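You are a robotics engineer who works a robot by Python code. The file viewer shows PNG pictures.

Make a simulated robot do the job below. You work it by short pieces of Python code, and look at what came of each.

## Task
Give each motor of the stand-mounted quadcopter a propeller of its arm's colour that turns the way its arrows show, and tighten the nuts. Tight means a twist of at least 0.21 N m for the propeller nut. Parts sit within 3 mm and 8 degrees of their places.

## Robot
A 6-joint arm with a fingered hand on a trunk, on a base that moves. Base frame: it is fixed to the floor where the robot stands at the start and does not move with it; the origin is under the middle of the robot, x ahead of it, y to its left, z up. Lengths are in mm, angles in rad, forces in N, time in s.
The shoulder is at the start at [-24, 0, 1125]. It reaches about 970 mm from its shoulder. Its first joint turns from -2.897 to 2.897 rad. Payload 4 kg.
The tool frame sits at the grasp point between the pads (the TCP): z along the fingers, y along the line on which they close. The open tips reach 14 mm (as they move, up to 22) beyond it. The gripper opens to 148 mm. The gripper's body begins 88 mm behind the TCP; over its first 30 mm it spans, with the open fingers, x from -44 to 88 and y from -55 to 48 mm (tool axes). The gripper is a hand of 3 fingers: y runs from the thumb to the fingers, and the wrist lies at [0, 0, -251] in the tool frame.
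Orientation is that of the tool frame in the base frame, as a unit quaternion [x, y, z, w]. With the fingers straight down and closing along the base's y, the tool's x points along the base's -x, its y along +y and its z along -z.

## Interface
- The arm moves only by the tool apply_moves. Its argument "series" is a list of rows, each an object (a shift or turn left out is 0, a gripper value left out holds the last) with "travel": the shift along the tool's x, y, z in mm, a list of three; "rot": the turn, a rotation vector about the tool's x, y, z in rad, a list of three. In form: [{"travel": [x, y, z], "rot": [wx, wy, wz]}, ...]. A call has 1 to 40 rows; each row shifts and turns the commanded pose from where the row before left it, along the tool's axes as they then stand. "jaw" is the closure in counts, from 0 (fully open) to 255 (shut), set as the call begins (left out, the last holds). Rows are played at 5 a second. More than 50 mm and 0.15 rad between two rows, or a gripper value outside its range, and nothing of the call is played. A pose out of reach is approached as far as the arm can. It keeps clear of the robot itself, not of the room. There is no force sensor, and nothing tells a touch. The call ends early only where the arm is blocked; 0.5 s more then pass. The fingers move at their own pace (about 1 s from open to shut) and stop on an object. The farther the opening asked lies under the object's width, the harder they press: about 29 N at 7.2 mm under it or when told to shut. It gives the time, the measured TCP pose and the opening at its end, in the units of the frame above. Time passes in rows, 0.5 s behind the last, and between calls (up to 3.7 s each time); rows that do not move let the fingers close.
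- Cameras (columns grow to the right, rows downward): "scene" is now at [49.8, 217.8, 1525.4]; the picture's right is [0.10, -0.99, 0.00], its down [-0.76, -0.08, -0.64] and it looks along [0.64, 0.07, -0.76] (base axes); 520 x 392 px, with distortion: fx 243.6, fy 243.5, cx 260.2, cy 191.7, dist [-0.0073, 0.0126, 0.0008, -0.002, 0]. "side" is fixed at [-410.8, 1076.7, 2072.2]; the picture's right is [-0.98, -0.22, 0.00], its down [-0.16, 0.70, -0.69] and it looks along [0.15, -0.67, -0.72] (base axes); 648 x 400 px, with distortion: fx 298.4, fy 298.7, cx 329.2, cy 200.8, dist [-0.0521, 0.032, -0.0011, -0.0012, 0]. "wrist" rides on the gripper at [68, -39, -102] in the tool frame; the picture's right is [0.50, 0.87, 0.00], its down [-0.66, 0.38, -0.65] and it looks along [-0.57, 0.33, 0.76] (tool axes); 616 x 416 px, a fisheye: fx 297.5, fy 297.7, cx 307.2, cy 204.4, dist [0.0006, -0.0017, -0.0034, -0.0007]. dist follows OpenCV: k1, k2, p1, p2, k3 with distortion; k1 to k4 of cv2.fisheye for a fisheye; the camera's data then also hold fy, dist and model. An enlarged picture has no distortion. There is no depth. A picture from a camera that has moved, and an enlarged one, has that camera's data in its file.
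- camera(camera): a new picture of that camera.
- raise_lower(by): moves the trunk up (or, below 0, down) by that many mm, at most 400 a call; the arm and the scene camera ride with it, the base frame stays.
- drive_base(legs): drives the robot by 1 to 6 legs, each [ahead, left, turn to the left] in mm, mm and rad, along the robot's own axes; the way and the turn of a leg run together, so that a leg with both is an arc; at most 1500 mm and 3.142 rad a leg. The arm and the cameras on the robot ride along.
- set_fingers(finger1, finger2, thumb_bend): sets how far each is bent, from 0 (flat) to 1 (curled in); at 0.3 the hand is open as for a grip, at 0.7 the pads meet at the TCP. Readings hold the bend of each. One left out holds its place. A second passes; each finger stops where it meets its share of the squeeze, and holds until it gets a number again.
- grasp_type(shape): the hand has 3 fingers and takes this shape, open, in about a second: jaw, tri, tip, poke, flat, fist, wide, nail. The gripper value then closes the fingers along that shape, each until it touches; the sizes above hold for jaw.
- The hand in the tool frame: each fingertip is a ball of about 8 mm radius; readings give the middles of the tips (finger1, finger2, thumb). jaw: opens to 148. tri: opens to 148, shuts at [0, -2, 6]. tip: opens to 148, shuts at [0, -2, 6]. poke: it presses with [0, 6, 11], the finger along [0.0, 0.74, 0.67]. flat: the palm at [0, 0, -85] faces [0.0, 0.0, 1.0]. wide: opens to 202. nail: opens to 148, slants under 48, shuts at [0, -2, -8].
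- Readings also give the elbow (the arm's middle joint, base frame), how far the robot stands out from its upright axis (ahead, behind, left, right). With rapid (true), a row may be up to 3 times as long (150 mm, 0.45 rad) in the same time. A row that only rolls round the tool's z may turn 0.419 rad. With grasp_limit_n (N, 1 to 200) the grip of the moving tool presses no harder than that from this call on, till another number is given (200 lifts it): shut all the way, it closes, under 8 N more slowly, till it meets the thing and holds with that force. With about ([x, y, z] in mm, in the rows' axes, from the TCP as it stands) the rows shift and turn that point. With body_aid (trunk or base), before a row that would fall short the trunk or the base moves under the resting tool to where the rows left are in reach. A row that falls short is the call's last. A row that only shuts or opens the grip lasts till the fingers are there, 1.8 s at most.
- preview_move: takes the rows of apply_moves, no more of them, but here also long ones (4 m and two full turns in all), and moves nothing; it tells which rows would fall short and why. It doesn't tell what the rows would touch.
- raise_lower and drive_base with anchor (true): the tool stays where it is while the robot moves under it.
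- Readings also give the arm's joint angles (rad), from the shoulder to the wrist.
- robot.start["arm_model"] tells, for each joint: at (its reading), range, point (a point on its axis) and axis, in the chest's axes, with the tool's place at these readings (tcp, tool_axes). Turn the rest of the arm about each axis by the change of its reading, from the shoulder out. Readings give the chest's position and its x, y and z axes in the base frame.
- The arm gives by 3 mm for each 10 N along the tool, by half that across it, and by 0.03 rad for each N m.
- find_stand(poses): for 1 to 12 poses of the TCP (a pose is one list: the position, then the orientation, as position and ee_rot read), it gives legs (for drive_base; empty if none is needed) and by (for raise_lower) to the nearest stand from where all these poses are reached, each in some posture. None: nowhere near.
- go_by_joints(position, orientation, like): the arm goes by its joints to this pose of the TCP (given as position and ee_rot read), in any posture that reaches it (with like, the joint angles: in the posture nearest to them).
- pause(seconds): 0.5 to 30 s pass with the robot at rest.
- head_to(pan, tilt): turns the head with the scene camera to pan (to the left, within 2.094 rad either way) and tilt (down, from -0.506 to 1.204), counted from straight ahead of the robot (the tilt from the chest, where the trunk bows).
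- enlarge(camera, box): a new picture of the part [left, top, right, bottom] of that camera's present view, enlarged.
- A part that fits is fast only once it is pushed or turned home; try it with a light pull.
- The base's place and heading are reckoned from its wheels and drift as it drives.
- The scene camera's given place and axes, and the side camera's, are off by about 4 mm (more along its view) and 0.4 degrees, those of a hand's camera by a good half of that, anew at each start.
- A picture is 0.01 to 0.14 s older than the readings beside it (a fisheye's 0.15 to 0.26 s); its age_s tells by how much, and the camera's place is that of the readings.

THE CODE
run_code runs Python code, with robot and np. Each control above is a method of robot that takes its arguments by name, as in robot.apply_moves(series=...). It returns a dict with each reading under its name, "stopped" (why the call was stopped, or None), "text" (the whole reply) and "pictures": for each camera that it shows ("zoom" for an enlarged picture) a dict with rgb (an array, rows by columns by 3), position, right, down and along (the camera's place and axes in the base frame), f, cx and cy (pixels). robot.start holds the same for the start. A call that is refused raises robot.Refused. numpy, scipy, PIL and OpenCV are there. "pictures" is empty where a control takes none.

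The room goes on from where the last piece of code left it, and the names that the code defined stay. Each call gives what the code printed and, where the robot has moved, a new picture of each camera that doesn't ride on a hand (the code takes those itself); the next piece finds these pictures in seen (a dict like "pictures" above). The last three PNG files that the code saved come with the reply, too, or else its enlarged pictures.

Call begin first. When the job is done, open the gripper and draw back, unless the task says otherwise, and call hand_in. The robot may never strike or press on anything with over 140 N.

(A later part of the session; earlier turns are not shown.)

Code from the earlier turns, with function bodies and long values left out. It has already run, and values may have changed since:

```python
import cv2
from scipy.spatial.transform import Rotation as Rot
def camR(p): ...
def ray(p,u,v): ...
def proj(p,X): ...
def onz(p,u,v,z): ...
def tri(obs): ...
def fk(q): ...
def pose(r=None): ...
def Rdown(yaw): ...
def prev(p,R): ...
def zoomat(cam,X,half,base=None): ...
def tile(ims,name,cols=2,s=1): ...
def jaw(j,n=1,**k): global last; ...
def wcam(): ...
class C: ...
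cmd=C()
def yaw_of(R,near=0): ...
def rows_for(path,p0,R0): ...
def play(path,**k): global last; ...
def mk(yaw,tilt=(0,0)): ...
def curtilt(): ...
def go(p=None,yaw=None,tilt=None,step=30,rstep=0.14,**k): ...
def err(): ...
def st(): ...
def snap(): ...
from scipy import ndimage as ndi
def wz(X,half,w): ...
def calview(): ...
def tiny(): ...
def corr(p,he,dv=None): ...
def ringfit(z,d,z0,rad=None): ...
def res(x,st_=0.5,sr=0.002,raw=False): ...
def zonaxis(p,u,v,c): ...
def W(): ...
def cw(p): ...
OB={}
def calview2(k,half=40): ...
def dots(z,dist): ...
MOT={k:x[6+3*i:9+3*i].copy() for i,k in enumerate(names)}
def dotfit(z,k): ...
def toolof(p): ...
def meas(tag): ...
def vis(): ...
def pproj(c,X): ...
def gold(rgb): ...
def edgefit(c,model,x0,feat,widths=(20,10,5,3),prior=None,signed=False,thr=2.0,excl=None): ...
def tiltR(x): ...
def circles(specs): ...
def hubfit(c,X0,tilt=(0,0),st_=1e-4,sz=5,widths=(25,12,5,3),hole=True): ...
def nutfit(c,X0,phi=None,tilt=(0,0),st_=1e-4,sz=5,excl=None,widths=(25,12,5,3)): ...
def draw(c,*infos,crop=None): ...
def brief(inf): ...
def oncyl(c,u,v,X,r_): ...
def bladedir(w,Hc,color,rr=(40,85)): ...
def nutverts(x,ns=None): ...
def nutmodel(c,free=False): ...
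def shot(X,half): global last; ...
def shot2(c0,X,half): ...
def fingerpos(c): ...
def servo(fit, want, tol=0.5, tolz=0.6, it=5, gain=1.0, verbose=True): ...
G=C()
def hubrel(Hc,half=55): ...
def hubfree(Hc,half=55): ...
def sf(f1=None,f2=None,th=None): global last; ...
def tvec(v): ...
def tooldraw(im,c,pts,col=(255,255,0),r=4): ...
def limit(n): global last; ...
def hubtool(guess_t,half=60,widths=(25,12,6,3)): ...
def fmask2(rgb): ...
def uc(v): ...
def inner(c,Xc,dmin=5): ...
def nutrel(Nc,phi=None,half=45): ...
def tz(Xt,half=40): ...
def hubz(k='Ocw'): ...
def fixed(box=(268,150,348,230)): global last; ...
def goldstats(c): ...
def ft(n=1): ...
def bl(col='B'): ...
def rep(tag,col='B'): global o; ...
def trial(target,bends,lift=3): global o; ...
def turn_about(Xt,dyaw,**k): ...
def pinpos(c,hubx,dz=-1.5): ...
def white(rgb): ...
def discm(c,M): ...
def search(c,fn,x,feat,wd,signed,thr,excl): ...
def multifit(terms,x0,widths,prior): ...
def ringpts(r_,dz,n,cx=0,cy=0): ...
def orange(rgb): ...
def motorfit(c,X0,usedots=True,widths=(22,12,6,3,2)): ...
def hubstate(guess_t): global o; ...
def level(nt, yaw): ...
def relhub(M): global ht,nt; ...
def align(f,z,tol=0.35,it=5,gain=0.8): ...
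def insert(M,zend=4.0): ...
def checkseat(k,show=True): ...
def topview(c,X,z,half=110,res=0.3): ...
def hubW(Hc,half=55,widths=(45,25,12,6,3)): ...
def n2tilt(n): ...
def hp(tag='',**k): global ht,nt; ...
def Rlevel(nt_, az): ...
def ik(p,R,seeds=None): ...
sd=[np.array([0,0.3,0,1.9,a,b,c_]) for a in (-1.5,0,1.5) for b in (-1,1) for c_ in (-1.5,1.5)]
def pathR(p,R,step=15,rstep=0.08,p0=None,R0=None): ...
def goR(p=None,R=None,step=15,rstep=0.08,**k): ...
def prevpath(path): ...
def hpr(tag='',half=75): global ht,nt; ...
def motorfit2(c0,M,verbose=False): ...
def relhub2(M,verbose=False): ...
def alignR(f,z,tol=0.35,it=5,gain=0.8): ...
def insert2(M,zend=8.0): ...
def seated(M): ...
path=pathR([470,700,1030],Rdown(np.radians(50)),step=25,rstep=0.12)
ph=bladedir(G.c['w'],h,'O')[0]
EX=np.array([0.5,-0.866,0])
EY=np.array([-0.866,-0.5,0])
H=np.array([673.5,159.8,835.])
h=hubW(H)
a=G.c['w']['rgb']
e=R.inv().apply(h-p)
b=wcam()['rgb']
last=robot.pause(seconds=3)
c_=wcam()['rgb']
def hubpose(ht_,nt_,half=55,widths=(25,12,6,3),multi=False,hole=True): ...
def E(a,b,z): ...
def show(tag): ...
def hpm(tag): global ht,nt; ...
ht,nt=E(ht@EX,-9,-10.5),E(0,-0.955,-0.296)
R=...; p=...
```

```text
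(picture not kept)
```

```python
tiny()
def jpath(path,q0):
    q=np.array(q0,float); Q=[]
    for p,R in path:
        e,q=ik(p,R,[q])[0]; Q.append(np.r_[q[[0,1,3,4,5,6]],e])
    return np.array(Q)
AZ=np.radians(-35); M=MOT['FL']; R=Rlevel(nt,AZ); pT=M+[0,0,75]-R.apply(ht)
P0=np.array([570,690,1020.]); Y0=np.radians(115)
q=ik(P0,Rdown(Y0),[np.array([-0.3,0.5,0,1.7,0,0.9,-2.6])])[0]; print(q)
Q=jpath(pathR(pT,R,rstep=0.15,p0=P0,R0=Rdown(Y0)),q[1]); print(Q)
if Q[:,6].max()<1:
    go(cmd.p+[0,0,50],step=8); hpm('up')
    go([630,290,900],np.radians(-70),step=15,rstep=0.08); hpm('over table')
    go([600,400,1000],np.radians(0),step=15,rstep=0.08); hpm('high')
    go(P0,Y0,step=18,rstep=0.09); hpm('near FL'); st()
```

```text
(np.float64(1.7761581851649707e-12), array([-0.27,  0.42,  0.  ,  1.6 , -0.04,  1.  , -2.72]))
[[-0.32  0.46  1.54 -0.17  1.07 -2.69  0.  ]
 [-0.37  0.51  1.49 -0.3   1.15 -2.67  0.  ]
 [-0.42  0.55  1.44 -0.41  1.22 -2.66  0.  ]
 [-0.46  0.6   1.41 -0.52  1.29 -2.67  0.  ]
 [-0.5   0.65  1.38 -0.62  1.35 -2.68  0.  ]
 [-0.54  0.69  1.37 -0.73  1.4  -2.7   0.  ]
 [-0.57  0.73  1.36 -0.83  1.45 -2.72  0.  ]
 [-0.6   0.77  1.37 -0.93  1.49 -2.74  0.  ]
 [-0.63  0.81  1.39 -1.03  1.53 -2.76  0.  ]
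 [-0.65  0.85  1.41 -1.13  1.56 -2.78  0.  ]
 [-0.66  0.88  1.45 -1.24  1.59 -2.8   0.  ]]
up [ 58.97 -11.63  -7.7 ] n [-0.05 -0.96 -0.27] roll 74.1 118 open 1.5 hubz 894.9
over table [ 59.12 -10.88  -7.47] n [-0.03 -0.96 -0.28] roll 73.8 112 open 1.5 hubz 906.3
high [ 59.17 -10.83  -7.04] n [-0.03 -0.96 -0.28] roll 73.9 114 open 1.5 hubz 1003.9
near FL [ 58.86 -11.92  -5.74] n [-0.04 -0.95 -0.3 ] roll 72.7 107 open 0.9 hubz 1025.8
p [ 566.7  688.9 1018.8] yaw 2.007 err [-3.3 -1.1 -1.2] mrad [ 2.9 -6.6  1.2] open 0.9 q6 -2.712 chest z 1130.2
at 907 s; pictures: scene, side, t.png
```

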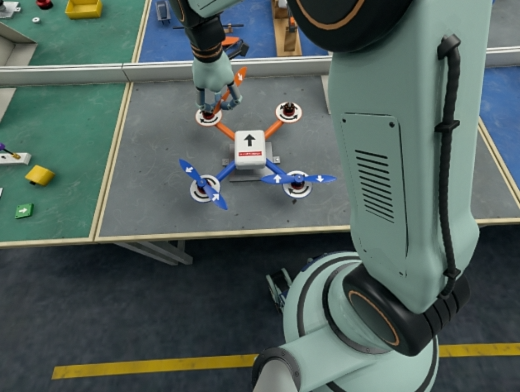

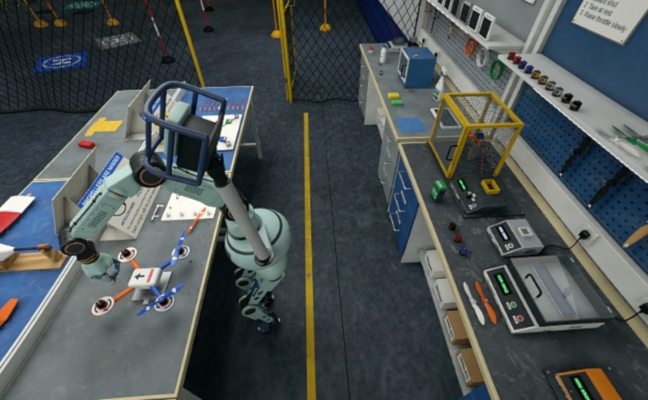

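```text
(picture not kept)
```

```python
tiny()
R=Rlevel(nt,AZ); pT=M+[0,0,75]-R.apply(ht); path=pathR(pT,R,rstep=0.06); pv=prevpath(path); print(pv); assert pv.startswith('every')
play(path); hpr('tilted')
R=Rlevel(nt,AZ); goR(M+[0,0,15+8+12]-R.apply(ht),R,step=8); r=alignR(lambda:relhub2(M),20,it=3,tol=0.6)
s1=zoomat('side',cmd.p+[-60,40,20],45)
tile([G.hc['w'],s1],'t.png',2,0.85)
```

```text
every row is in reach
tilted [ 38.85 -45.41  -3.37] [ 0.82  0.49 -0.28] 124 open 0.8 tiltW [-0.57  1.35]
  bottom-motor [-3.93 -2.23 25.12] tilt [-0.13 -0.09] in hand [ 38.53 -45.81  -3.23] 122 [24] 0.8
  bottom-motor [-0.56 -0.2  19.89] tilt [-0.24 -0.11] in hand [ 38.51 -45.86  -3.14] 122 [17] 0.8
at 917 s; pictures: scene, side, t.png
```

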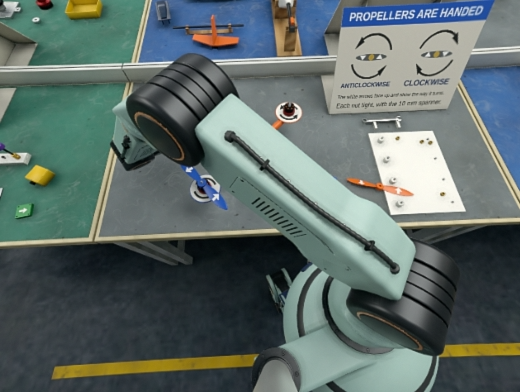

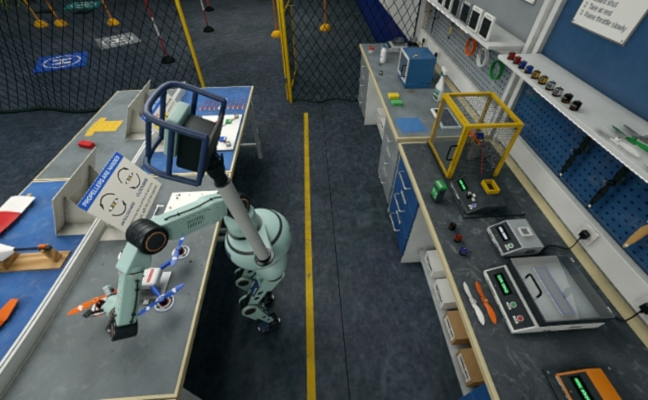

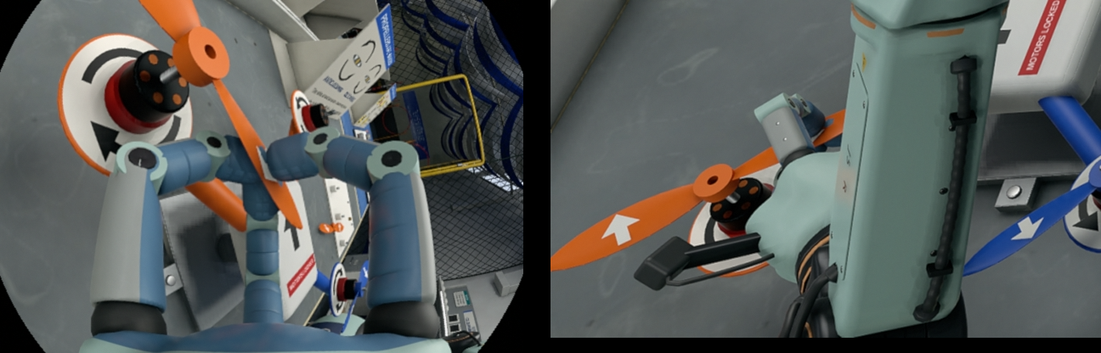

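```python
tiny()
r=alignR(lambda:relhub2(M),16.5,tol=0.55,it=6,gain=0.6)
r=insert2(M,9)
tile([draw(G.hc,G.hinf)],'t.png',1,0.6)
```

```text
bottom-motor [-0.62 -0.23 19.96] tilt [-0.23 -0.1 ] in hand [ 38.51 -45.86  -3.15] 121 [20] 0.8
  bottom-motor [ 0.17  0.94 16.9 ] tilt [-0.21 -0.13] in hand [ 38.51 -45.87  -3.16] 121 [24] 0.8
  bottom-motor [-0.57 -0.15 16.96] tilt [-0.25 -0.04] in hand [ 38.51 -45.86  -3.17] 117 [19] 0.8
  bottom-motor [ 0.49  0.03 16.83] tilt [-0.25 -0.05] in hand [ 38.5  -45.87  -3.13] 124 [15] 0.8
  bottom-motor [ 0.45  0.02 16.87] tilt [-0.26 -0.05] in hand [ 38.5  -45.87  -3.12] 122 [18] 0.8
  bottom-motor [ 0.24  0.05 15.57] tilt [ 0.09 -0.14] in hand [ 38.72 -45.69  -3.41] 120 [18] 0.8
  bottom-motor [ 0.34  0.13 14.07] tilt [-0.27 -0.08] in hand [ 38.47 -45.93  -3.35] 122 [18] 0.8
  bottom-motor [ 0.2   0.09 12.63] tilt [-0.16 -0.04] in hand [ 38.49 -45.91  -3.4 ] 122 [12] 0.8
  bottom-motor [ 0.28  0.09 11.45] tilt [-0.22 -0.08] in hand [ 38.46 -45.95  -3.36] 123 [21] 0.8
  bottom-motor [ 0.27  0.07 10.47] tilt [-0.22 -0.04] in hand [ 38.45 -45.96  -3.38] 123 [15] 0.8
  bottom-motor [0.23 0.11 9.52] tilt [-0.26  0.08] in hand [ 38.44 -45.94  -3.46] 122 [12] 0.8
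  bottom-motor [0.24 0.05 8.43] tilt [-0.26 -0.04] in hand [ 38.4  -45.98  -3.39] 118 [13] 0.8
at 928 s; pictures: scene, side, t.png
```

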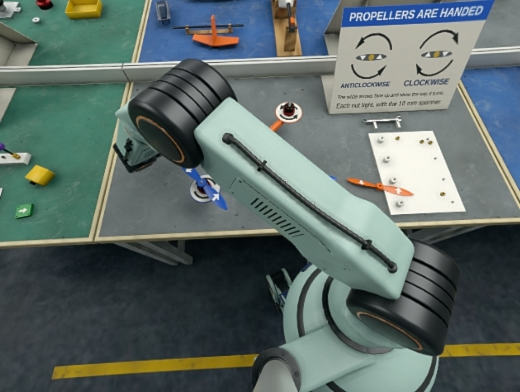

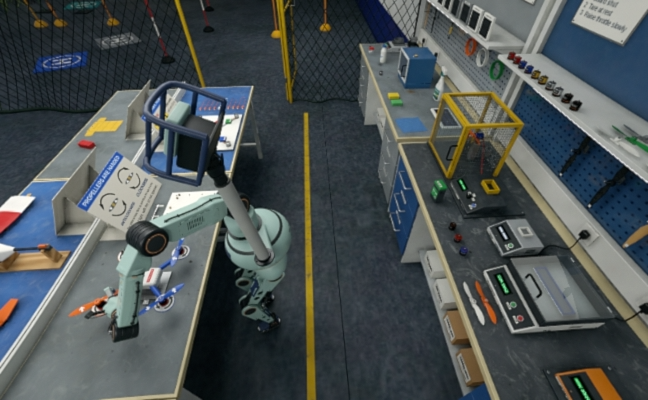

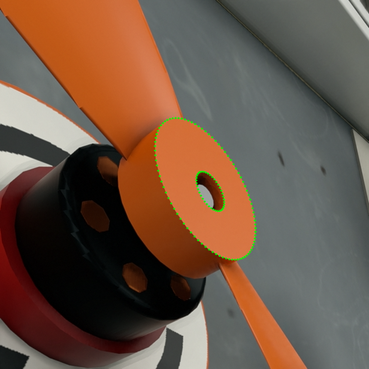

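```python
tiny()
goR(cmd.p+[0,0,-2]); jaw(228)
back=-np.array([np.cos(AZ),np.sin(AZ),0]); goR(cmd.p+back*28+[0,0,2],step=4); goR(cmd.p+back*4+[0,0,35],step=8); c,inf=seated(M); a=draw(c,inf,crop=208)
goR(cmd.p+[0,0,40],step=15); path=pathR(P0+[0,0,10],Rdown(Y0),step=25,rstep=0.12); pv=prevpath(path); assert pv.startswith('every'),pv; play(path); cmd.yaw=Y0
go([600,380,1020],0.0,tilt=(0,0)); jaw(175); H=OB['Occw'].copy(); go([H[0],H[1]+45,890],np.radians(-94))
h=hubW(H); ph=bladedir(G.c['w'],h,'O')[0]; print(ph)
tile([a,topview(cw(G.c['w']),[540,215],826,125,0.6)],'t.png',2)
```

```text
hub top - motor [-0.89  0.38  9.39] tilt [ 0.07 -0.02] 84
  hub [536.85 206.5  831.92] tool [-41.79   2.48  57.02] tilt [ 0.24 15.06] 109 47.4 [31.38 30.61 31.3 ] [-8.2 -7.9 -8.6]
87.0
at 945 s; pictures: scene, side, t.png
```

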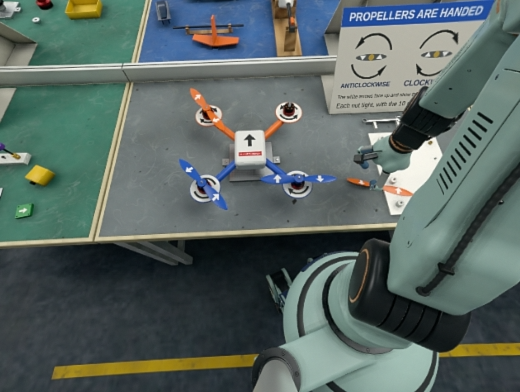

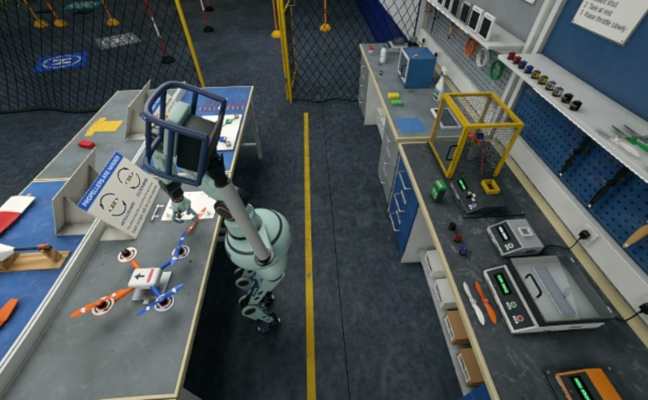

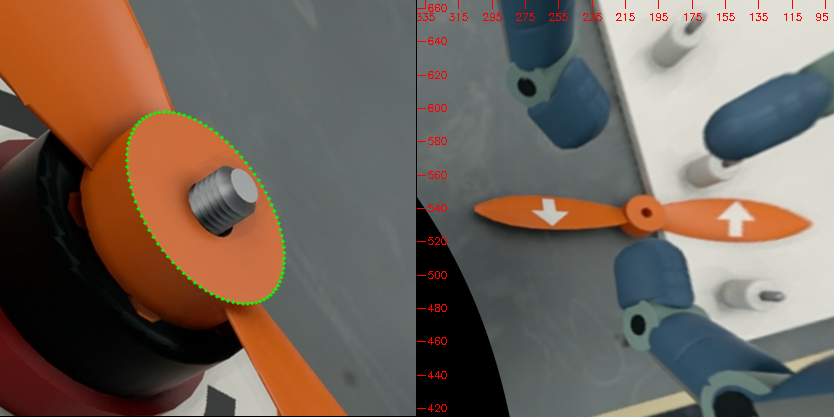

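```python
tiny()
EX=np.array([1.,0,0]); EY=np.array([0,1.,0]); H=np.array([536.6,205.8,831.8])
for yd in (70,75,80,87,-273,-265,-260,-255):
    R=Rdown(np.radians(yd)); p=H-R.apply(50*EX-7*EY); p[2]=821
    e,q=ik(p,R,[np.array([0.6,0.3,0,2.2,0.2,0.5,-2.8*np.sign(yd)])])[0]; print(yd,round(e,1),q)
for k in ('FR',):
  for az in range(60,130,10):
    R=Rlevel(E(0,-0.955,-0.296),np.radians(az)); p=MOT[k]+[0,0,25]-R.apply([59,-10,-5]); e,q=ik(p,R,[np.array([0.5,0.7,0,2,1.5,1.3,0.2])])[0]; print(az,p.round(0),(p+R.apply([0,0,-251])).round(0),round(e,1),q)
```

```text
70 10.5 [ 0.64  0.52  0.    2.34  0.16  0.18 -3.  ]
75 13.1 [ 0.62  0.52  0.    2.36  0.09  0.16 -3.  ]
80 15.3 [ 0.61  0.51  0.    2.38  0.01  0.14 -3.  ]
87 17.6 [ 0.61  0.51  0.    2.41 -0.11  0.1  -3.  ]
-273 0.0 [0.68 0.51 0.   2.4  0.59 0.15 2.51]
-265 0.0 [0.68 0.51 0.   2.42 0.65 0.14 2.3 ]
-260 0.0 [0.69 0.51 0.   2.43 0.7  0.13 2.16]
-255 0.0 [0.7  0.5  0.   2.44 0.75 0.12 2.02]
60 [640. 553. 945.] [ 521.  346. 1019.] 0.0 [0.4  0.66 0.   2.39 2.27 1.33 0.01]
70 [636. 544. 945.] [ 554.  319. 1019.] 0.0 [0.49 0.68 0.   2.3  1.99 1.31 0.08]
80 [633. 534. 945.] [ 591.  298. 1019.] 0.0 [0.55 0.7  0.   2.18 1.74 1.31 0.16]
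90 [632. 524. 945.] [ 632.  284. 1019.] 0.0 [0.58 0.74 0.   2.05 1.51 1.35 0.25]
100 [632. 514. 945.] [ 674.  278. 1019.] 0.0 [0.59 0.78 0.   1.9  1.32 1.42 0.33]
110 [635. 504. 945.] [ 717.  278. 1019.] 0.0 [0.59 0.84 0.   1.74 1.15 1.51 0.39]
120 [639. 494. 945.] [ 759.  287. 1019.] 0.0 [0.58 0.9  0.   1.57 1.01 1.62 0.44]
at 945 s; pictures: t.png
```

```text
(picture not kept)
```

```python
tiny()
go(None,np.radians(-273),rstep=0.12); go(H-tvec(46*EX-7*EY)+[0,0,15],step=10); go([cmd.p[0],cmd.p[1],836],step=4); st()
def hubW2(Hc,tl):
    c=shot(Hc,62); xx,inf=hubfit(c,Hc,tilt=tl,st_=0.3,widths=(45,25,12,6,3)); G.c,G.x,G.inf=c,xx,inf; p,R=c['tool']; e=R.inv().apply(xx[:3]-p)
    print('  hub',xx[:3],'tool',e,'tilt',np.degrees(xx[3:5]),inf['n'],last['opening']); return e
e=hubW2(H,(0,0.26)); a=G.c['w']['rgb']; go(cmd.p+tvec([e[0]-46,e[1]+7.5,0]))
for z in (828,824,822,821,820):
    go([cmd.p[0],cmd.p[1],z],step=2); e=hubW2(H,(0,0.26))
tile([a,G.c['w']],'t.png',2,0.7)
```

```text
p [533.7 248.5 834.8] yaw -4.765 err [ 1.68 -3.6  -1.2 ] mrad [-4.3 -1.3  0. ] open 47.4 q6 2.609 chest z 1130.2
  hub [536.58 205.81 831.37] tool [43.88 -7.01  3.47] tilt [-0.07 15.  ] 115 47.4
  hub [537.54 205.4  830.48] tool [46.9  -8.5  -4.16] tilt [ 0.13 15.06] 116 47.4
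  hub [536.55 205.91 830.59] tool [46.97 -7.87 -7.71] tilt [ 0.13 15.12] 108 47.4
  hub [537.14 206.04 830.61] tool [46.95 -7.93 -9.24] tilt [ 0.06 15.08] 105 47.4
  hub [536.93 205.85 831.03] tool [ 46.94  -7.9  -10.17] tilt [ 0.1  15.29] 102 47.4
  hub [537.23 204.71 832.17] tool [ 46.99  -7.96 -11.26] tilt [ 0.16 14.92] 103 47.9
at 960 s; pictures: scene, side, t.png
```

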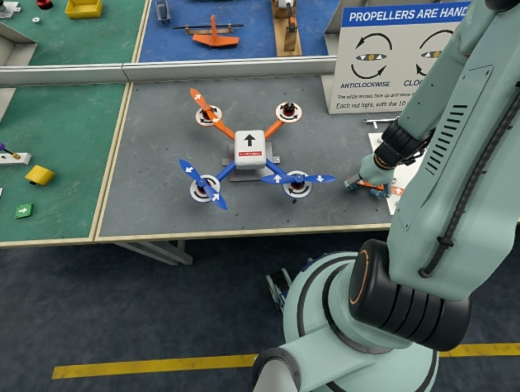

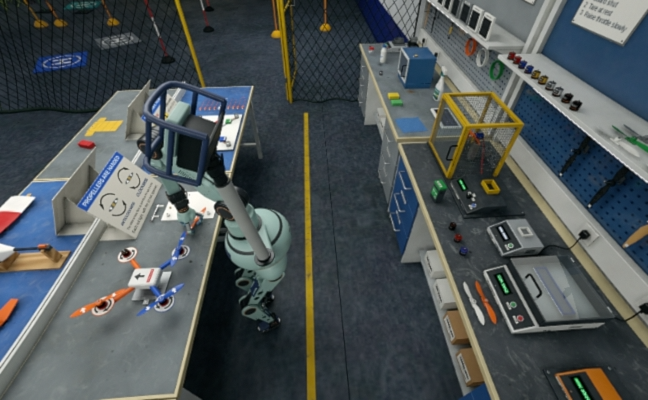

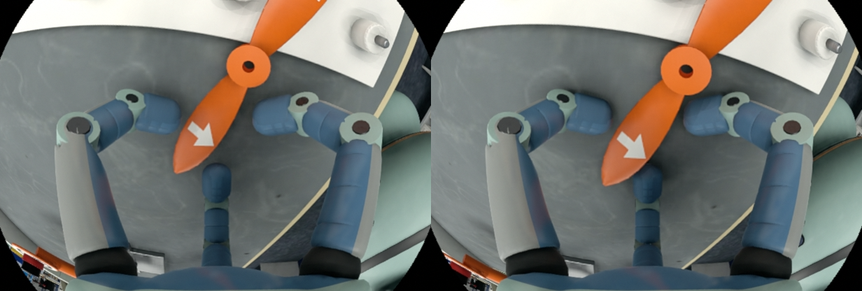

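```python
tiny()
jaw(255,grasp_limit_n=5); robot.pause(seconds=1.5); go(cmd.p+[0,0,7],step=3.5); robot.pause(seconds=2)
ht,nt=E(47,-9,-13),E(0,-0.95,-0.3); hpm('pinched'); a=G.c['w']['rgb']; assert G.inf['n']>80
jaw(237); ht,nt=ht+E(0,3,1),E(0,-0.79,-0.61); hpm('eased')
for i in range(4):
    if ht[0]>57.5: break
    go(cmd.p+tvec(-5.0*EX),step=2.6); ht=ht+4.3*EX; hpm('slid')
jaw(255,grasp_limit_n=5); robot.pause(seconds=2); ht,nt=E(ht@EX,-9,ht[2]),E(0,-0.955,-0.296); hpm('closed')
for dz in (3,5):
    go(cmd.p+[0,0,dz]); hpm('up')
for i in range(2): robot.pause(seconds=4); hpm('later')
tile([a,G.c['w']],'t.png',2,0.6)
```

```text
pinched [ 46.82 -14.05 -12.15] n [-0.06 -0.9  -0.44] roll 64.1 120 open 3.4 hubz 838.1
eased [ 47.45 -10.75  -9.22] n [-0.05 -0.8  -0.59] roll 53.6 116 open 7.5 hubz 835.6
slid [ 47.67 -10.7   -9.97] n [-0.05 -0.88 -0.48] roll 61.3 117 open 7.6 hubz 837.6
slid [ 47.57 -11.37 -10.02] n [-0.06 -0.9  -0.44] roll 64.2 105 open 8.4 hubz 836.8
slid [ 47.53 -11.46 -10.11] n [-0.06 -0.9  -0.44] roll 64.0 108 open 8.4 hubz 835.5
slid [ 47.56 -11.35 -10.03] n [-0.06 -0.9  -0.44] roll 64.1 106 open 7.9 hubz 836.2
closed [ 47.41 -11.5  -10.28] n [-0.06 -0.94 -0.33] roll 70.9 117 open 3.8 hubz 836.4
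up [ 47.44 -11.57  -8.93] n [-0.05 -0.94 -0.33] roll 70.9 113 open 3.8 hubz 837.8
up [ 47.44 -11.61  -8.26] n [-0.05 -0.94 -0.33] roll 71.0 117 open 3.8 hubz 842.2
later [ 47.42 -11.6   -8.14] n [-0.05 -0.94 -0.33] roll 71.0 112 open 3.8 hubz 842.0
later [ 47.45 -11.62  -8.28] n [-0.05 -0.94 -0.33] roll 71.0 112 open 3.8 hubz 842.2
at 990 s; pictures: scene, side, t.png
```

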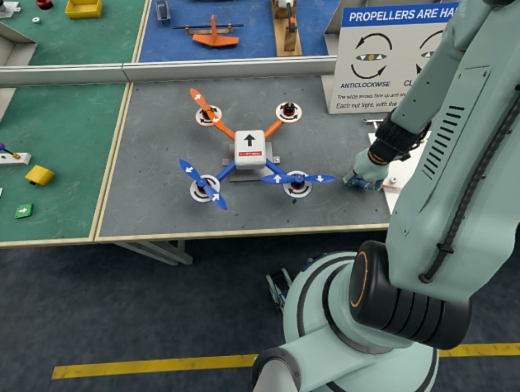

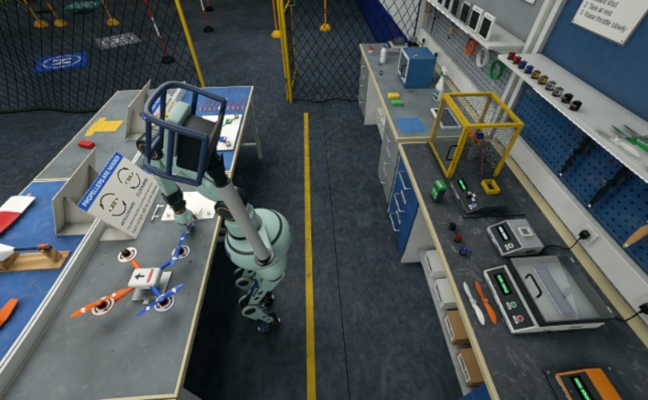

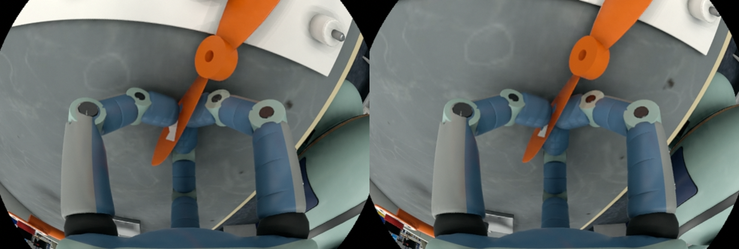

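```python
tiny()
go(cmd.p+[30,65,0],step=8); hpm('moved')
dz=834.5-G.x[2]; go(cmd.p+[0,0,dz-2.0],step=3); hpm('down'); print(cmd.p)
jaw(233); ht,nt=ht+E(0,3,1),E(0,-0.75,-0.66); hpm('eased')
for i in range(4):
    if ht[0]>57.5: break
    go(cmd.p+tvec(-4.5*EX),step=2.3); ht=ht+3*EX; hpm('slid')
```

```text
moved [ 47.55 -10.15  -7.04] n [-0.01 -0.95 -0.32] roll 71.1 111 open 3.1 hubz 840.1
down [ 47.56 -10.01  -8.9 ] n [-0.02 -0.95 -0.32] roll 71.1 116 open 3.1 hubz 835.6
[562.68 339.22 827.38]
eased [47.6  -8.2  -8.87] n [-0.03 -0.89 -0.46] roll 62.5 107 open 12.5 hubz 835.5
slid [52.26 -7.95 -8.73] n [-0.02 -0.87 -0.49] roll 60.9 109 open 12.5 hubz 833.8
slid [56.08 -8.01 -9.71] n [-0.02 -0.8  -0.6 ] roll 53.4 113 open 12.5 hubz 834.7
slid [60.77 -7.76 -9.42] n [-0.01 -0.79 -0.61] roll 52.3 105 open 12.5 hubz 834.5
at 1000 s; pictures: scene, side, t.png
```

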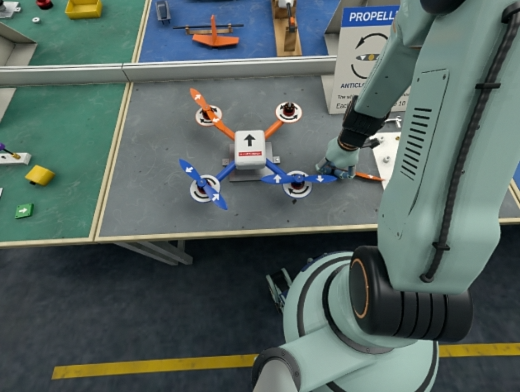

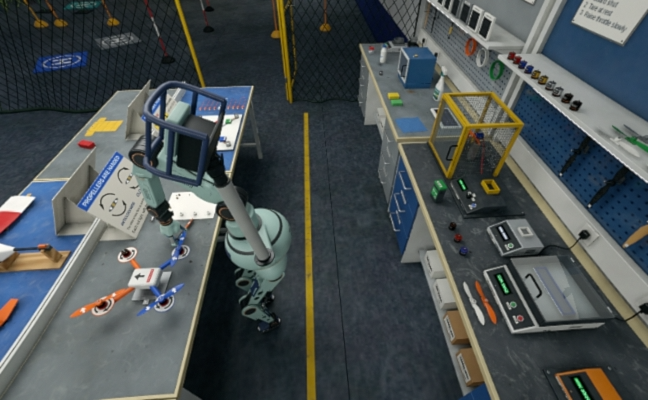

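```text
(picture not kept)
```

```python
tiny()
jaw(255,grasp_limit_n=5); robot.pause(seconds=2); ht,nt=E(ht@EX,-9,ht[2]),E(0,-0.955,-0.296); hpm('closed')
for dz in (3,5):
    go(cmd.p+[0,0,dz]); hpm('up')
for i in range(2): robot.pause(seconds=4); hpm('later')
AZ=np.radians(95); M=MOT['FR']; R=Rlevel(nt,AZ); pT=M+[0,0,75]-R.apply(ht)
P0=np.array([625,450,1020.]); Y0=np.radians(-175)
Q=jpath(pathR(cmd.p+[20,-20,190],cmd.R,step=60),last['joint angles']); print(Q[-1])
q=ik(P0,Rdown(Y0),[np.array([0.2,0.3,0,1.9,0,0.9,1.8])])[0]; print(q)
Q=jpath(pathR(pT,R,rstep=0.25,p0=P0,R0=Rdown(Y0)),q[1]); print(Q)
```

```text
closed [61.05 -6.54 -9.45] n [ 0.02 -0.96 -0.29] roll 73.2 118 open 2.4 hubz 834.5
up [61.06 -6.59 -8.72] n [ 0.02 -0.96 -0.29] roll 73.2 113 open 2.4 hubz 836.0
up [61.07 -6.59 -8.54] n [ 0.02 -0.96 -0.29] roll 73.2 118 open 2.4 hubz 841.1
later [61.06 -6.59 -8.57] n [ 0.02 -0.96 -0.29] roll 73.2 112 open 2.4 hubz 841.1
later [61.07 -6.61 -8.57] n [ 0.02 -0.96 -0.29] roll 73.2 121 open 2.4 hubz 841.1
[ 0.57  0.06  2.18  0.22  0.8   3.   19.98]
(np.float64(4.0212250418642377e-13), array([0.23, 0.21, 0.  , 1.94, 0.04, 0.86, 1.81]))
[[0.32 0.21 1.98 0.35 0.82 1.5  0.  ]
 [0.41 0.24 2.01 0.66 0.84 1.18 0.  ]
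 [0.49 0.3  2.04 0.93 0.93 0.89 0.  ]
 [0.55 0.39 2.05 1.14 1.07 0.66 0.  ]
 [0.58 0.51 2.04 1.29 1.23 0.48 0.  ]
 [0.59 0.64 2.02 1.4  1.4  0.35 0.  ]]
at 1015 s; pictures: scene, side, t.png
```

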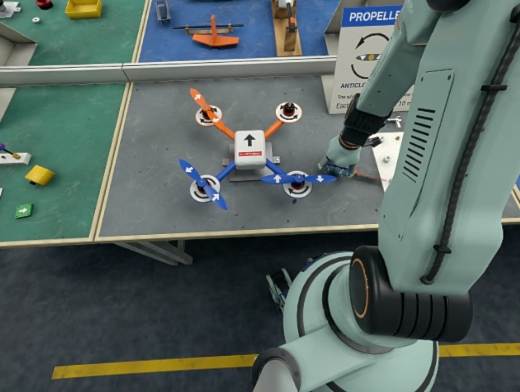

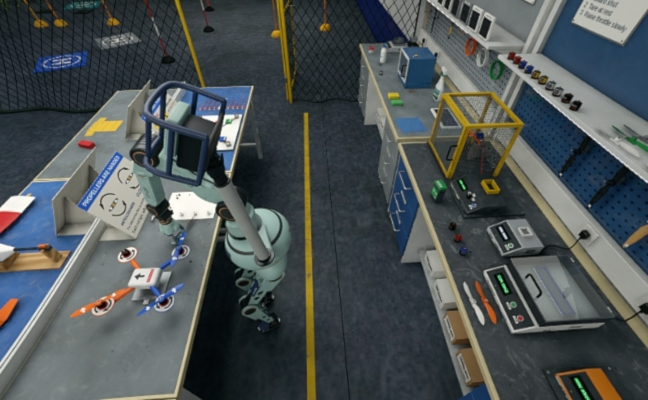

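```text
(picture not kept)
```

```python
tiny()
print(last['joint angles'])
path=pathR(cmd.p+[0,0,35],Rdown(np.radians(-266)),step=7); print(jpath(path,last['joint angles'])[:,5]); pv=prevpath(path); assert pv.startswith('every'),pv
go(cmd.p+[0,0,35],np.radians(-266),step=7); hpm('up')
go([585,340,930],np.radians(-240),step=12,rstep=0.08); hpm('up')
go([605,360,1000],np.radians(-215),step=15,rstep=0.08); go(P0,Y0,step=15,rstep=0.08); hpm('near FR'); st()
R=Rlevel(nt,AZ); pT=M+[0,0,75]-R.apply(ht); path=pathR(pT,R,rstep=0.06); pv=prevpath(path); print(pv); assert pv.startswith('every')
play(path); hpr('tilted')
R=Rlevel(nt,AZ); goR(M+[0,0,15+8+12]-R.apply(ht),R,step=8); r=alignR(lambda:relhub2(M),20,it=3,tol=0.6)
tile([G.hc['w']],'t.png',1,0.85)
```

```text
[0.424, 0.483, 0.0, 2.311, 0.318, 0.223, 3.028]
[3. 3. 3. 3. 3.]
up [61.06 -6.57 -8.19] n [ 0.03 -0.96 -0.29] roll 73.2 115 open 2.4 hubz 876.6
up [61.07 -6.57 -7.57] n [ 0.03 -0.96 -0.29] roll 73.2 113 open 2.4 hubz 937.1
near FR [61.09 -6.61 -6.51] n [ 0.03 -0.96 -0.29] roll 73.3 114 open 2.4 hubz 1025.5
p [ 624.9  447.1 1018.6] yaw -3.054 err [-0.1 -2.9 -1.4] mrad [-1.9 -2.1  4.8] open 2.4 q6 1.803 chest z 1130.2
every row is in reach
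tilted [60.9  -5.47 -4.73] [ 0.06 -0.95 -0.29] 119 open 2.3 tiltW [-0.09  1.21]
  bottom-motor [-0.21 -2.35 24.85] tilt [-0.03 -0.07] in hand [60.92 -5.47 -4.77] 120 [24] 2.3
  bottom-motor [ 0.17  0.05 20.39] tilt [-0.1  -0.06] in hand [60.91 -5.46 -4.74] 120 [18] 2.3
at 1032 s; pictures: scene, side, t.png
```

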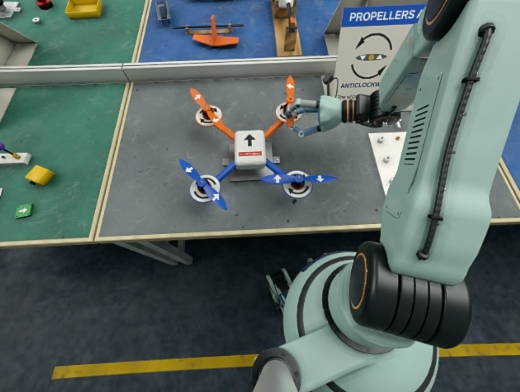

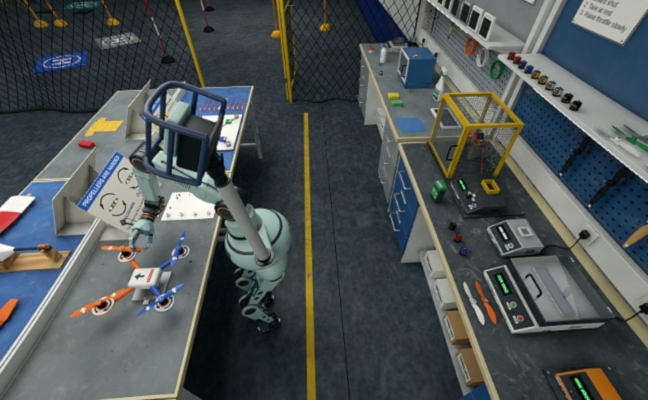

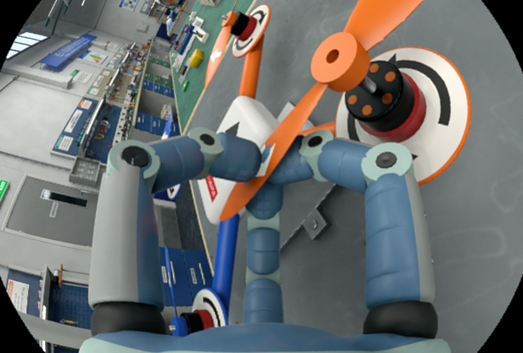

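```python
tiny()
r=alignR(lambda:relhub2(M),16.5,tol=0.55,it=6,gain=0.6)
r=insert2(M,9); assert r[2]<9.2
goR(cmd.p+[0,0,-2]); jaw(228)
back=-np.array([np.cos(AZ),np.sin(AZ),0]); goR(cmd.p+back*30+[0,0,1],step=4); goR(cmd.p+back*6+[0,0,35],step=8); c,inf=seated(M); a=draw(c,inf,crop=208)
goR(cmd.p+[0,0,40],step=15); path=pathR(P0,Rdown(Y0),step=25,rstep=0.12); pv=prevpath(path); assert pv.startswith('every'),pv; play(path); cmd.yaw=Y0
go([660,200,1000],-1.5,tilt=(0,0))
z=zoomat('scene',[536,608,930],92)
tile([z],'t.png',1,1.5)
```

```text
bottom-motor [ 0.23  0.05 20.39] tilt [-0.09 -0.08] in hand [60.91 -5.47 -4.75] 121 [21] 2.3
  bottom-motor [ 0.21  0.1  16.21] tilt [-0.07 -0.11] in hand [60.9  -5.47 -4.75] 122 [21] 2.3
  bottom-motor [ 0.21  0.08 16.32] tilt [-0.06 -0.11] in hand [60.91 -5.46 -4.74] 123 [15] 2.3
  bottom-motor [ 0.18  0.07 14.63] tilt [-0.05 -0.11] in hand [60.92 -5.46 -4.74] 123 [16] 2.3
  bottom-motor [ 0.18  0.05 13.76] tilt [-0.08 -0.05] in hand [60.91 -5.45 -4.71] 121 [15] 2.3
  bottom-motor [ 0.22  0.06 12.72] tilt [-0.07 -0.04] in hand [60.91 -5.46 -4.73] 124 [17] 2.3
  bottom-motor [ 0.15  0.09 11.77] tilt [-0.11 -0.07] in hand [60.9  -5.45 -4.72] 124 [16] 2.3
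  bottom-motor [-0.38 -0.2  10.56] tilt [-0.08 -0.22] in hand [60.96 -5.49 -5.07] 118 [18] 2.3
  bottom-motor [-0.38 -0.17  9.42] tilt [-0.11 -0.21] in hand [60.96 -5.46 -5.06] 125 [12] 2.3
  bottom-motor [-0.41 -0.13  8.3 ] tilt [-0.02 -0.25] in hand [60.96 -5.45 -5.02] 118 [14] 2.3
hub top - motor [-0.1  -0.89  9.63] tilt [0.12 0.  ] 89
at 1053 s; pictures: scene, side, t.png
```

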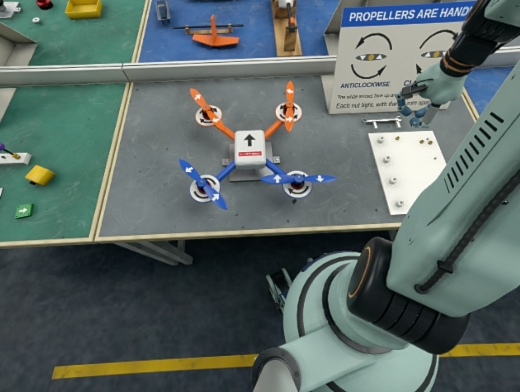

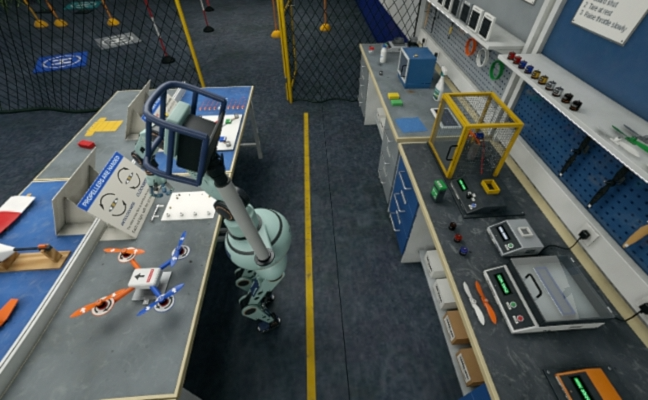

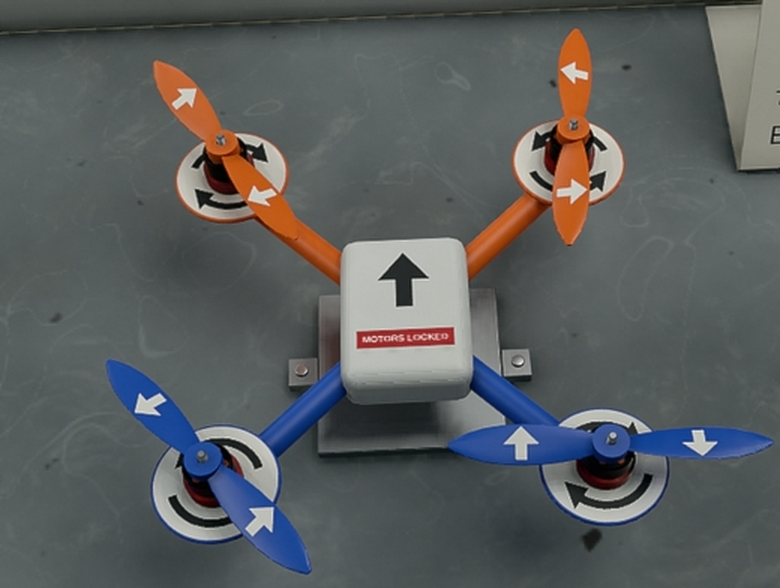

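```python
tiny()
def nutrel(Nc,phi=None,half=45,nmin=25):
    def f():
        c=shot(Nc-[0,0,3],half); ex=ndi.binary_dilation(fmask2(c['rgb']),iterations=5)
        xx,inf=nutfit(c,Nc,phi=phi,sz=0.3,widths=(40,20,8,3),excl=ex); G.c,G.x,G.inf=c,xx,inf
        assert inf['n']>nmin,brief(inf)
        return xx[:3]-c['tool'][0]
    return f
def nuthand(guess=None,zt=None,free=False):
    # nut pose in the tool frame: [x,y,z,tiltx,tilty,phi] -> returns tool-frame top centre, axis and flat angle
    c=fixed(); p,R=c['tool']; g=np.array(G.nt if guess is None else guess,float)
    ex=ndi.binary_dilation(fmask2(c['rgb']),iterations=4); gi=ndi.gaussian_filter(gold(c['rgb']),0.7)*100
    x0=np.r_[p+R.apply(g),n2tilt(R.apply([0,0,-1.])),cmd.yaw]
    xx,inf=edgefit(c,nutmodel(c),x0,gi,(22,12,6,3),prior=(x0,np.array([3,3,0.02,.1 if free else 1e-4,.1 if free else 1e-4,0.2])),signed=True,thr=4,excl=ex)
    G.c,G.x,G.inf=c,xx,inf; return R.inv().apply(xx[:3]-p),np.degrees(xx[3:5]),np.degrees(xx[5]-cmd.yaw)
def picknut(Nc,yaws):
    go([Nc[0],Nc[1],880],yaws); jaw(212); go(Nc+[0,0,10]); nutrel(Nc)(); ph=G.x[5]; Nc=np.r_[G.x[:2],Nc[2]]
    y=ph+np.round((yaws-ph)/(np.pi/3))*np.pi/3; go(Nc+[0,0,3],y)
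    servo(nutrel(Nc,ph),[0,0,-2],it=4,tol=0.6,tolz=0.8,gain=0.8,verbose=False); r=nutrel(Nc,ph)(); print('above',r)
    go(cmd.p+[0.6*r[0],0.6*r[1],r[2]-7.5],step=4); r=nutrel(Nc,ph,nmin=15)(); print('near board',r)
    go(cmd.p+[0,0,-3.0],step=1.5); jaw(255,grasp_limit_n=5); last_=robot.pause(seconds=1.5); print('open',last_['opening'])
    G.nt=np.array([0,0,-10.1]); o_=nuthand(); print('closed',*o_,G.inf['n']); G.nt=o_[0]; a=draw(G.c,G.inf)
    go(cmd.p+[0,0,5]); o_=nuthand(); print('lifted',*o_,G.inf['n'],last['opening']); G.nt=o_[0]
    go(cmd.p+[0,0,16],step=8); o_=nuthand(); print('up',*o_,G.inf['n'],last['opening'],nuthand(free=True)); G.nt=o_[0]
    return a[100:516,100:516],draw(G.c,G.inf)[100:516,100:516]
ims=picknut(np.array([729.8,154.3,835.2]),-1.5)
tile(ims,'t.png',2)
```

```text
above [-0.16  0.32 -2.2 ]
near board [ 0.1  -0.65  7.31]
open 8.1
closed [  1.43  -0.63 -10.1 ] [ 0.02 -0.08] -1.3720649798468998 9
lifted [  1.48  -0.66 -10.1 ] [-0.06 -0.12] -0.9965533864676193 9 8.0
up [  1.15  -1.23 -10.1 ] [-0.01 -0.08] -1.1431999186364492 12 8.0 (array([  1.13,  -1.19, -10.1 ]), array([0.15, 0.48]), np.float64(-1.4312287028428623))
at 1066 s; pictures: scene, side, t.png
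```

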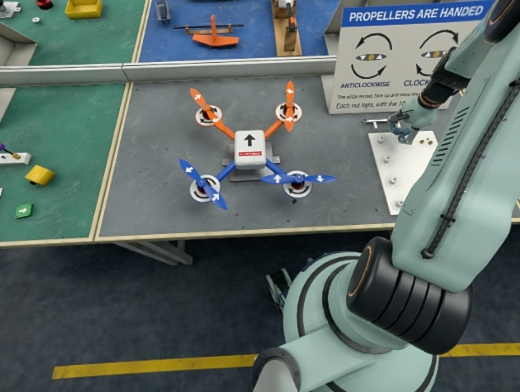

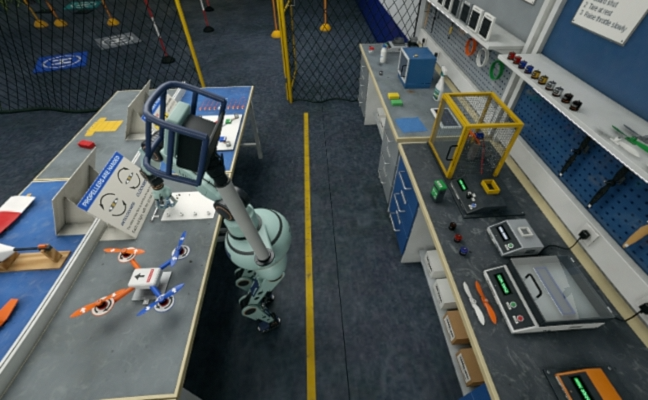

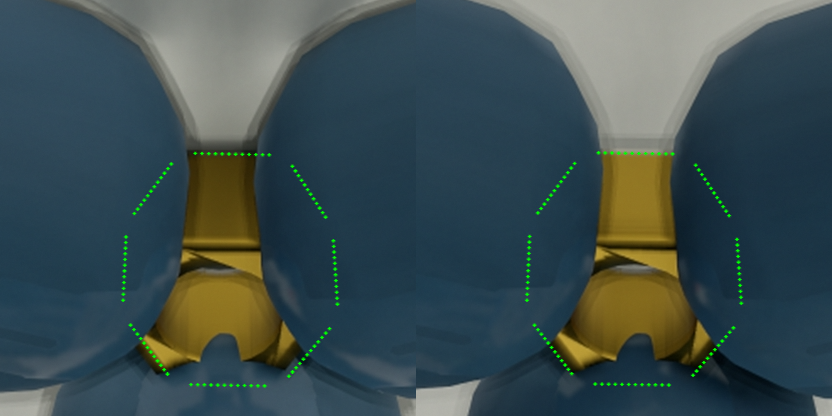

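```python
tiny()
M=MOT['RR']; go([680,200,900],step=15); go([560,350,990],0.0,step=20); go(M+[0,0,15+8+6-10.1+8],1.75,step=20); go(cmd.p+[0,0,-8],step=4); st(); print(nuthand())
def motorT(M):
    c=shot(M-[0,0,14],112); m,inf=motorfit(c,M,usedots=False); p,R=c['tool']; G.mc,G.minf,G.m=c,inf,m; return m-p,R,inf['n'][0]
sc=robot.camera(camera='scene')['pictures']['scene']; azs=np.arctan2(*(sc['position']-M)[1::-1]); print(np.degrees(azs))
rows=[];sz=[];ims=[]
y0=azs-np.radians(90)
for y in (y0,y0-2*np.pi/3,y0-4*np.pi/3):
    go(None,y,rstep=0.3); r,R,n=motorT(M); rows.append((r,R)); print('%.2f'%y,r,n,last['joint angles']); ims.append(draw(G.mc,G.minf)); sz.append(zoomat('scene',M+[0,0,22],16,sc)['rgb'][:,64:456])
A=np.vstack([np.c_[np.eye(2),R.as_matrix()[:2,:2]] for r,R in rows]); b=np.concatenate([r[:2] for r,R in rows]); s_=np.linalg.lstsq(A,b,rcond=None)[0]; print('true',s_[:2],'bias tool',s_[2:],'res',A@s_-b)
tile([cv2.resize(i,(392,392)) for i in ims]+sz,'t.png',3,0.9)
```

```text
p [450.9 453.2 947.4] yaw 1.750 err [ 0.38 -1.41 -2.19] mrad [-3.8 -4.6 -0.7] open 7.2 q6 -2.721 chest z 1130.2
(array([  1.17,  -1.5 , -10.1 ]), array([-0.13, -0.29]), np.float64(-0.3477843752861473))
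175.04860948041804
1.48 [  0.93   1.75 -16.26] 60 [-0.012, 0.035, 0.0, 2.501, -0.017, 0.471, -2.454]
-0.61 [  0.26   1.68 -16.43] 68 [-0.007, 0.035, 0.0, 2.503, -0.01, 0.468, -0.374]
-2.70 [  0.43   1.1  -15.82] 65 [-0.01, 0.04, 0.0, 2.499, -0.012, 0.469, 1.73]
true [0.54 1.51] bias tool [-0.08 -0.02] res [-0.36 -0.17  0.33 -0.23  0.04  0.4 ]
at 1080 s; pictures: scene, side, t.png
```

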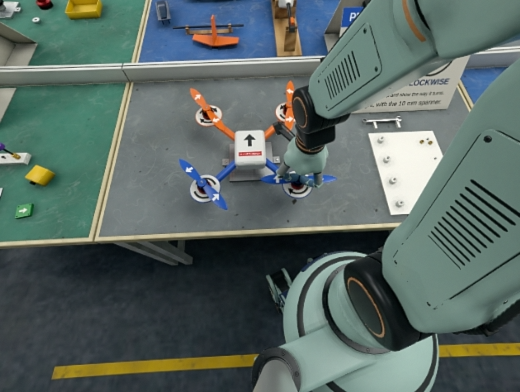

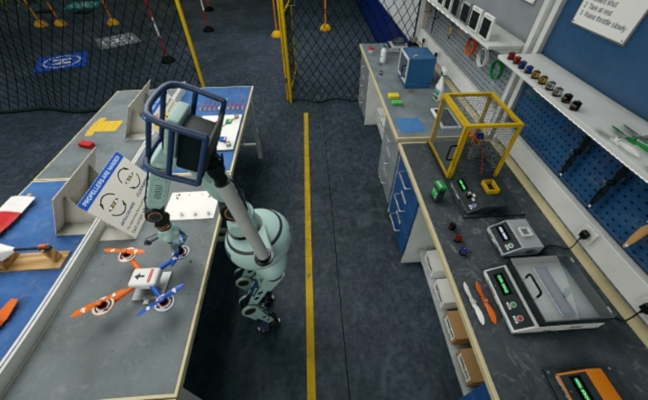

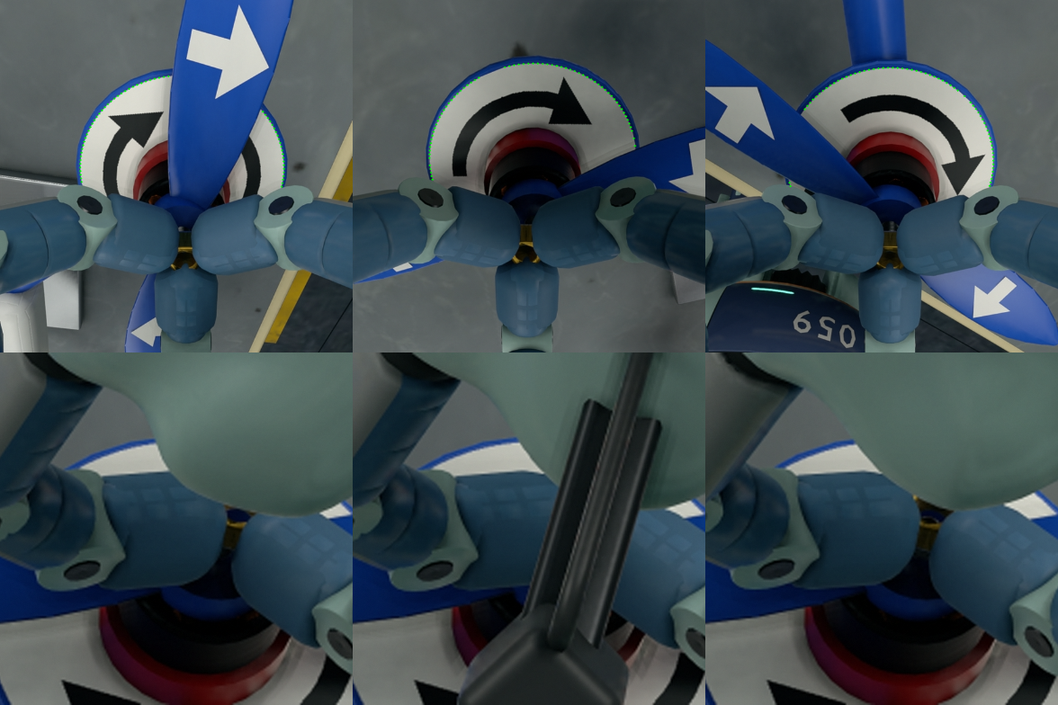

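```python
tiny()
go(None,1.75,rstep=0.3); G.nt=np.array([1.1,-1.3,-9.9])
def relnut(M):
    o_=nuthand(); nn=G.inf['n']; G.nc,G.ninf=G.c,G.inf
    if nn>=4 and np.linalg.norm(o_[0]-G.nt)<2.5: G.nt=o_[0]
    c=shot2(G.c,M-[0,0,14],112); m,inf=motorfit(c,M,usedots=False); p,R=c['tool']; bot=p+R.apply(G.nt+[0,0,8]); G.mc,G.minf=c,inf
    assert inf['n'][0]>25
    print('  nutbottom-motor',bot-m,'in hand',G.nt,'phi %.1f'%o_[2],nn,inf['n'],'tcp-motor',p-m,'cmdz %.1f'%cmd.p[2],last['opening']); return bot-m
r=align(lambda:relnut(M),16.3,tol=0.4,it=6,gain=0.7); a=draw(G.nc,G.ninf)[150:516,150:466]
for i in range(5):
    lat=-0.5*r[:2] if np.hypot(*r[:2])>0.5 else np.zeros(2); go(cmd.p+np.r_[lat,-0.8]); r=relnut(M)
tile([a,draw(G.nc,G.ninf)[150:516,150:466]],'t.png',2)
```

```text
nutbottom-motor [ 0.85 -0.97 17.23] in hand [ 0.25 -1.46 -9.91] phi -0.0 9 [60] tcp-motor [-0.62 -1.   15.31] cmdz 949.6 7.5
  nutbottom-motor [ 0.64 -0.84 17.21] in hand [ 0.49 -1.8  -9.9 ] phi 0.7 11 [59] tcp-motor [-1.2  -0.69 15.29] cmdz 948.7 7.5
  nutbottom-motor [ 1.01 -0.39 15.91] in hand [ 0.5  -2.31 -9.9 ] phi 3.6 6 [59] tcp-motor [-1.34 -0.31 13.99] cmdz 947.8 7.3
  nutbottom-motor [ 0.95 -0.47 15.89] in hand [ 1.05 -2.44 -9.89] phi -2.3 10 [59] tcp-motor [-1.62  0.14 13.97] cmdz 947.8 7.3
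  nutbottom-motor [ 0.95 -0.36 15.94] in hand [ 1.31 -3.05 -9.89] phi -7.3 8 [60] tcp-motor [-2.27  0.38 14.02] cmdz 947.8 7.4
  nutbottom-motor [ 0.97 -0.43 15.94] in hand [ 1.37 -3.06 -9.89] phi -8.0 7 [60] tcp-motor [-2.27  0.38 14.02] cmdz 947.8 7.4
  nutbottom-motor [ 0.94 -0.52 15.89] in hand [ 1.53 -3.19 -9.89] phi -0.1 10 [60] tcp-motor [-2.45  0.42 13.98] cmdz 947.8 8.1
  nutbottom-motor [ 0.63 -0.34 15.39] in hand [ 1.33 -2.98 -9.89] phi -0.7 9 [60] tcp-motor [-2.52  0.43 13.47] cmdz 947.0 8.4
  nutbottom-motor [ 0.06  0.09 14.52] in hand [ 1.32 -2.64 -9.89] phi 2.6 8 [58] tcp-motor [-2.76  0.92 12.61] cmdz 946.2 8.8
  nutbottom-motor [ 0.09  0.11 14.57] in hand [ 1.28 -2.68 -9.89] phi -4.1 8 [59] tcp-motor [-2.76  0.9  12.66] cmdz 945.4 8.8
  nutbottom-motor [-0.2   0.44 14.  ] in hand [ 0.73 -2.47 -9.89] phi -8.6 5 [58] tcp-motor [-2.74  0.73 12.09] cmdz 944.6 8.9
  nutbottom-motor [-0.22  0.29 14.  ] in hand [ 0.89 -2.41 -9.89] phi -1.4 10 [58] tcp-motor [-2.74  0.74 12.09] cmdz 943.8 9.0
at 1094 s; pictures: scene, side, t.png
```

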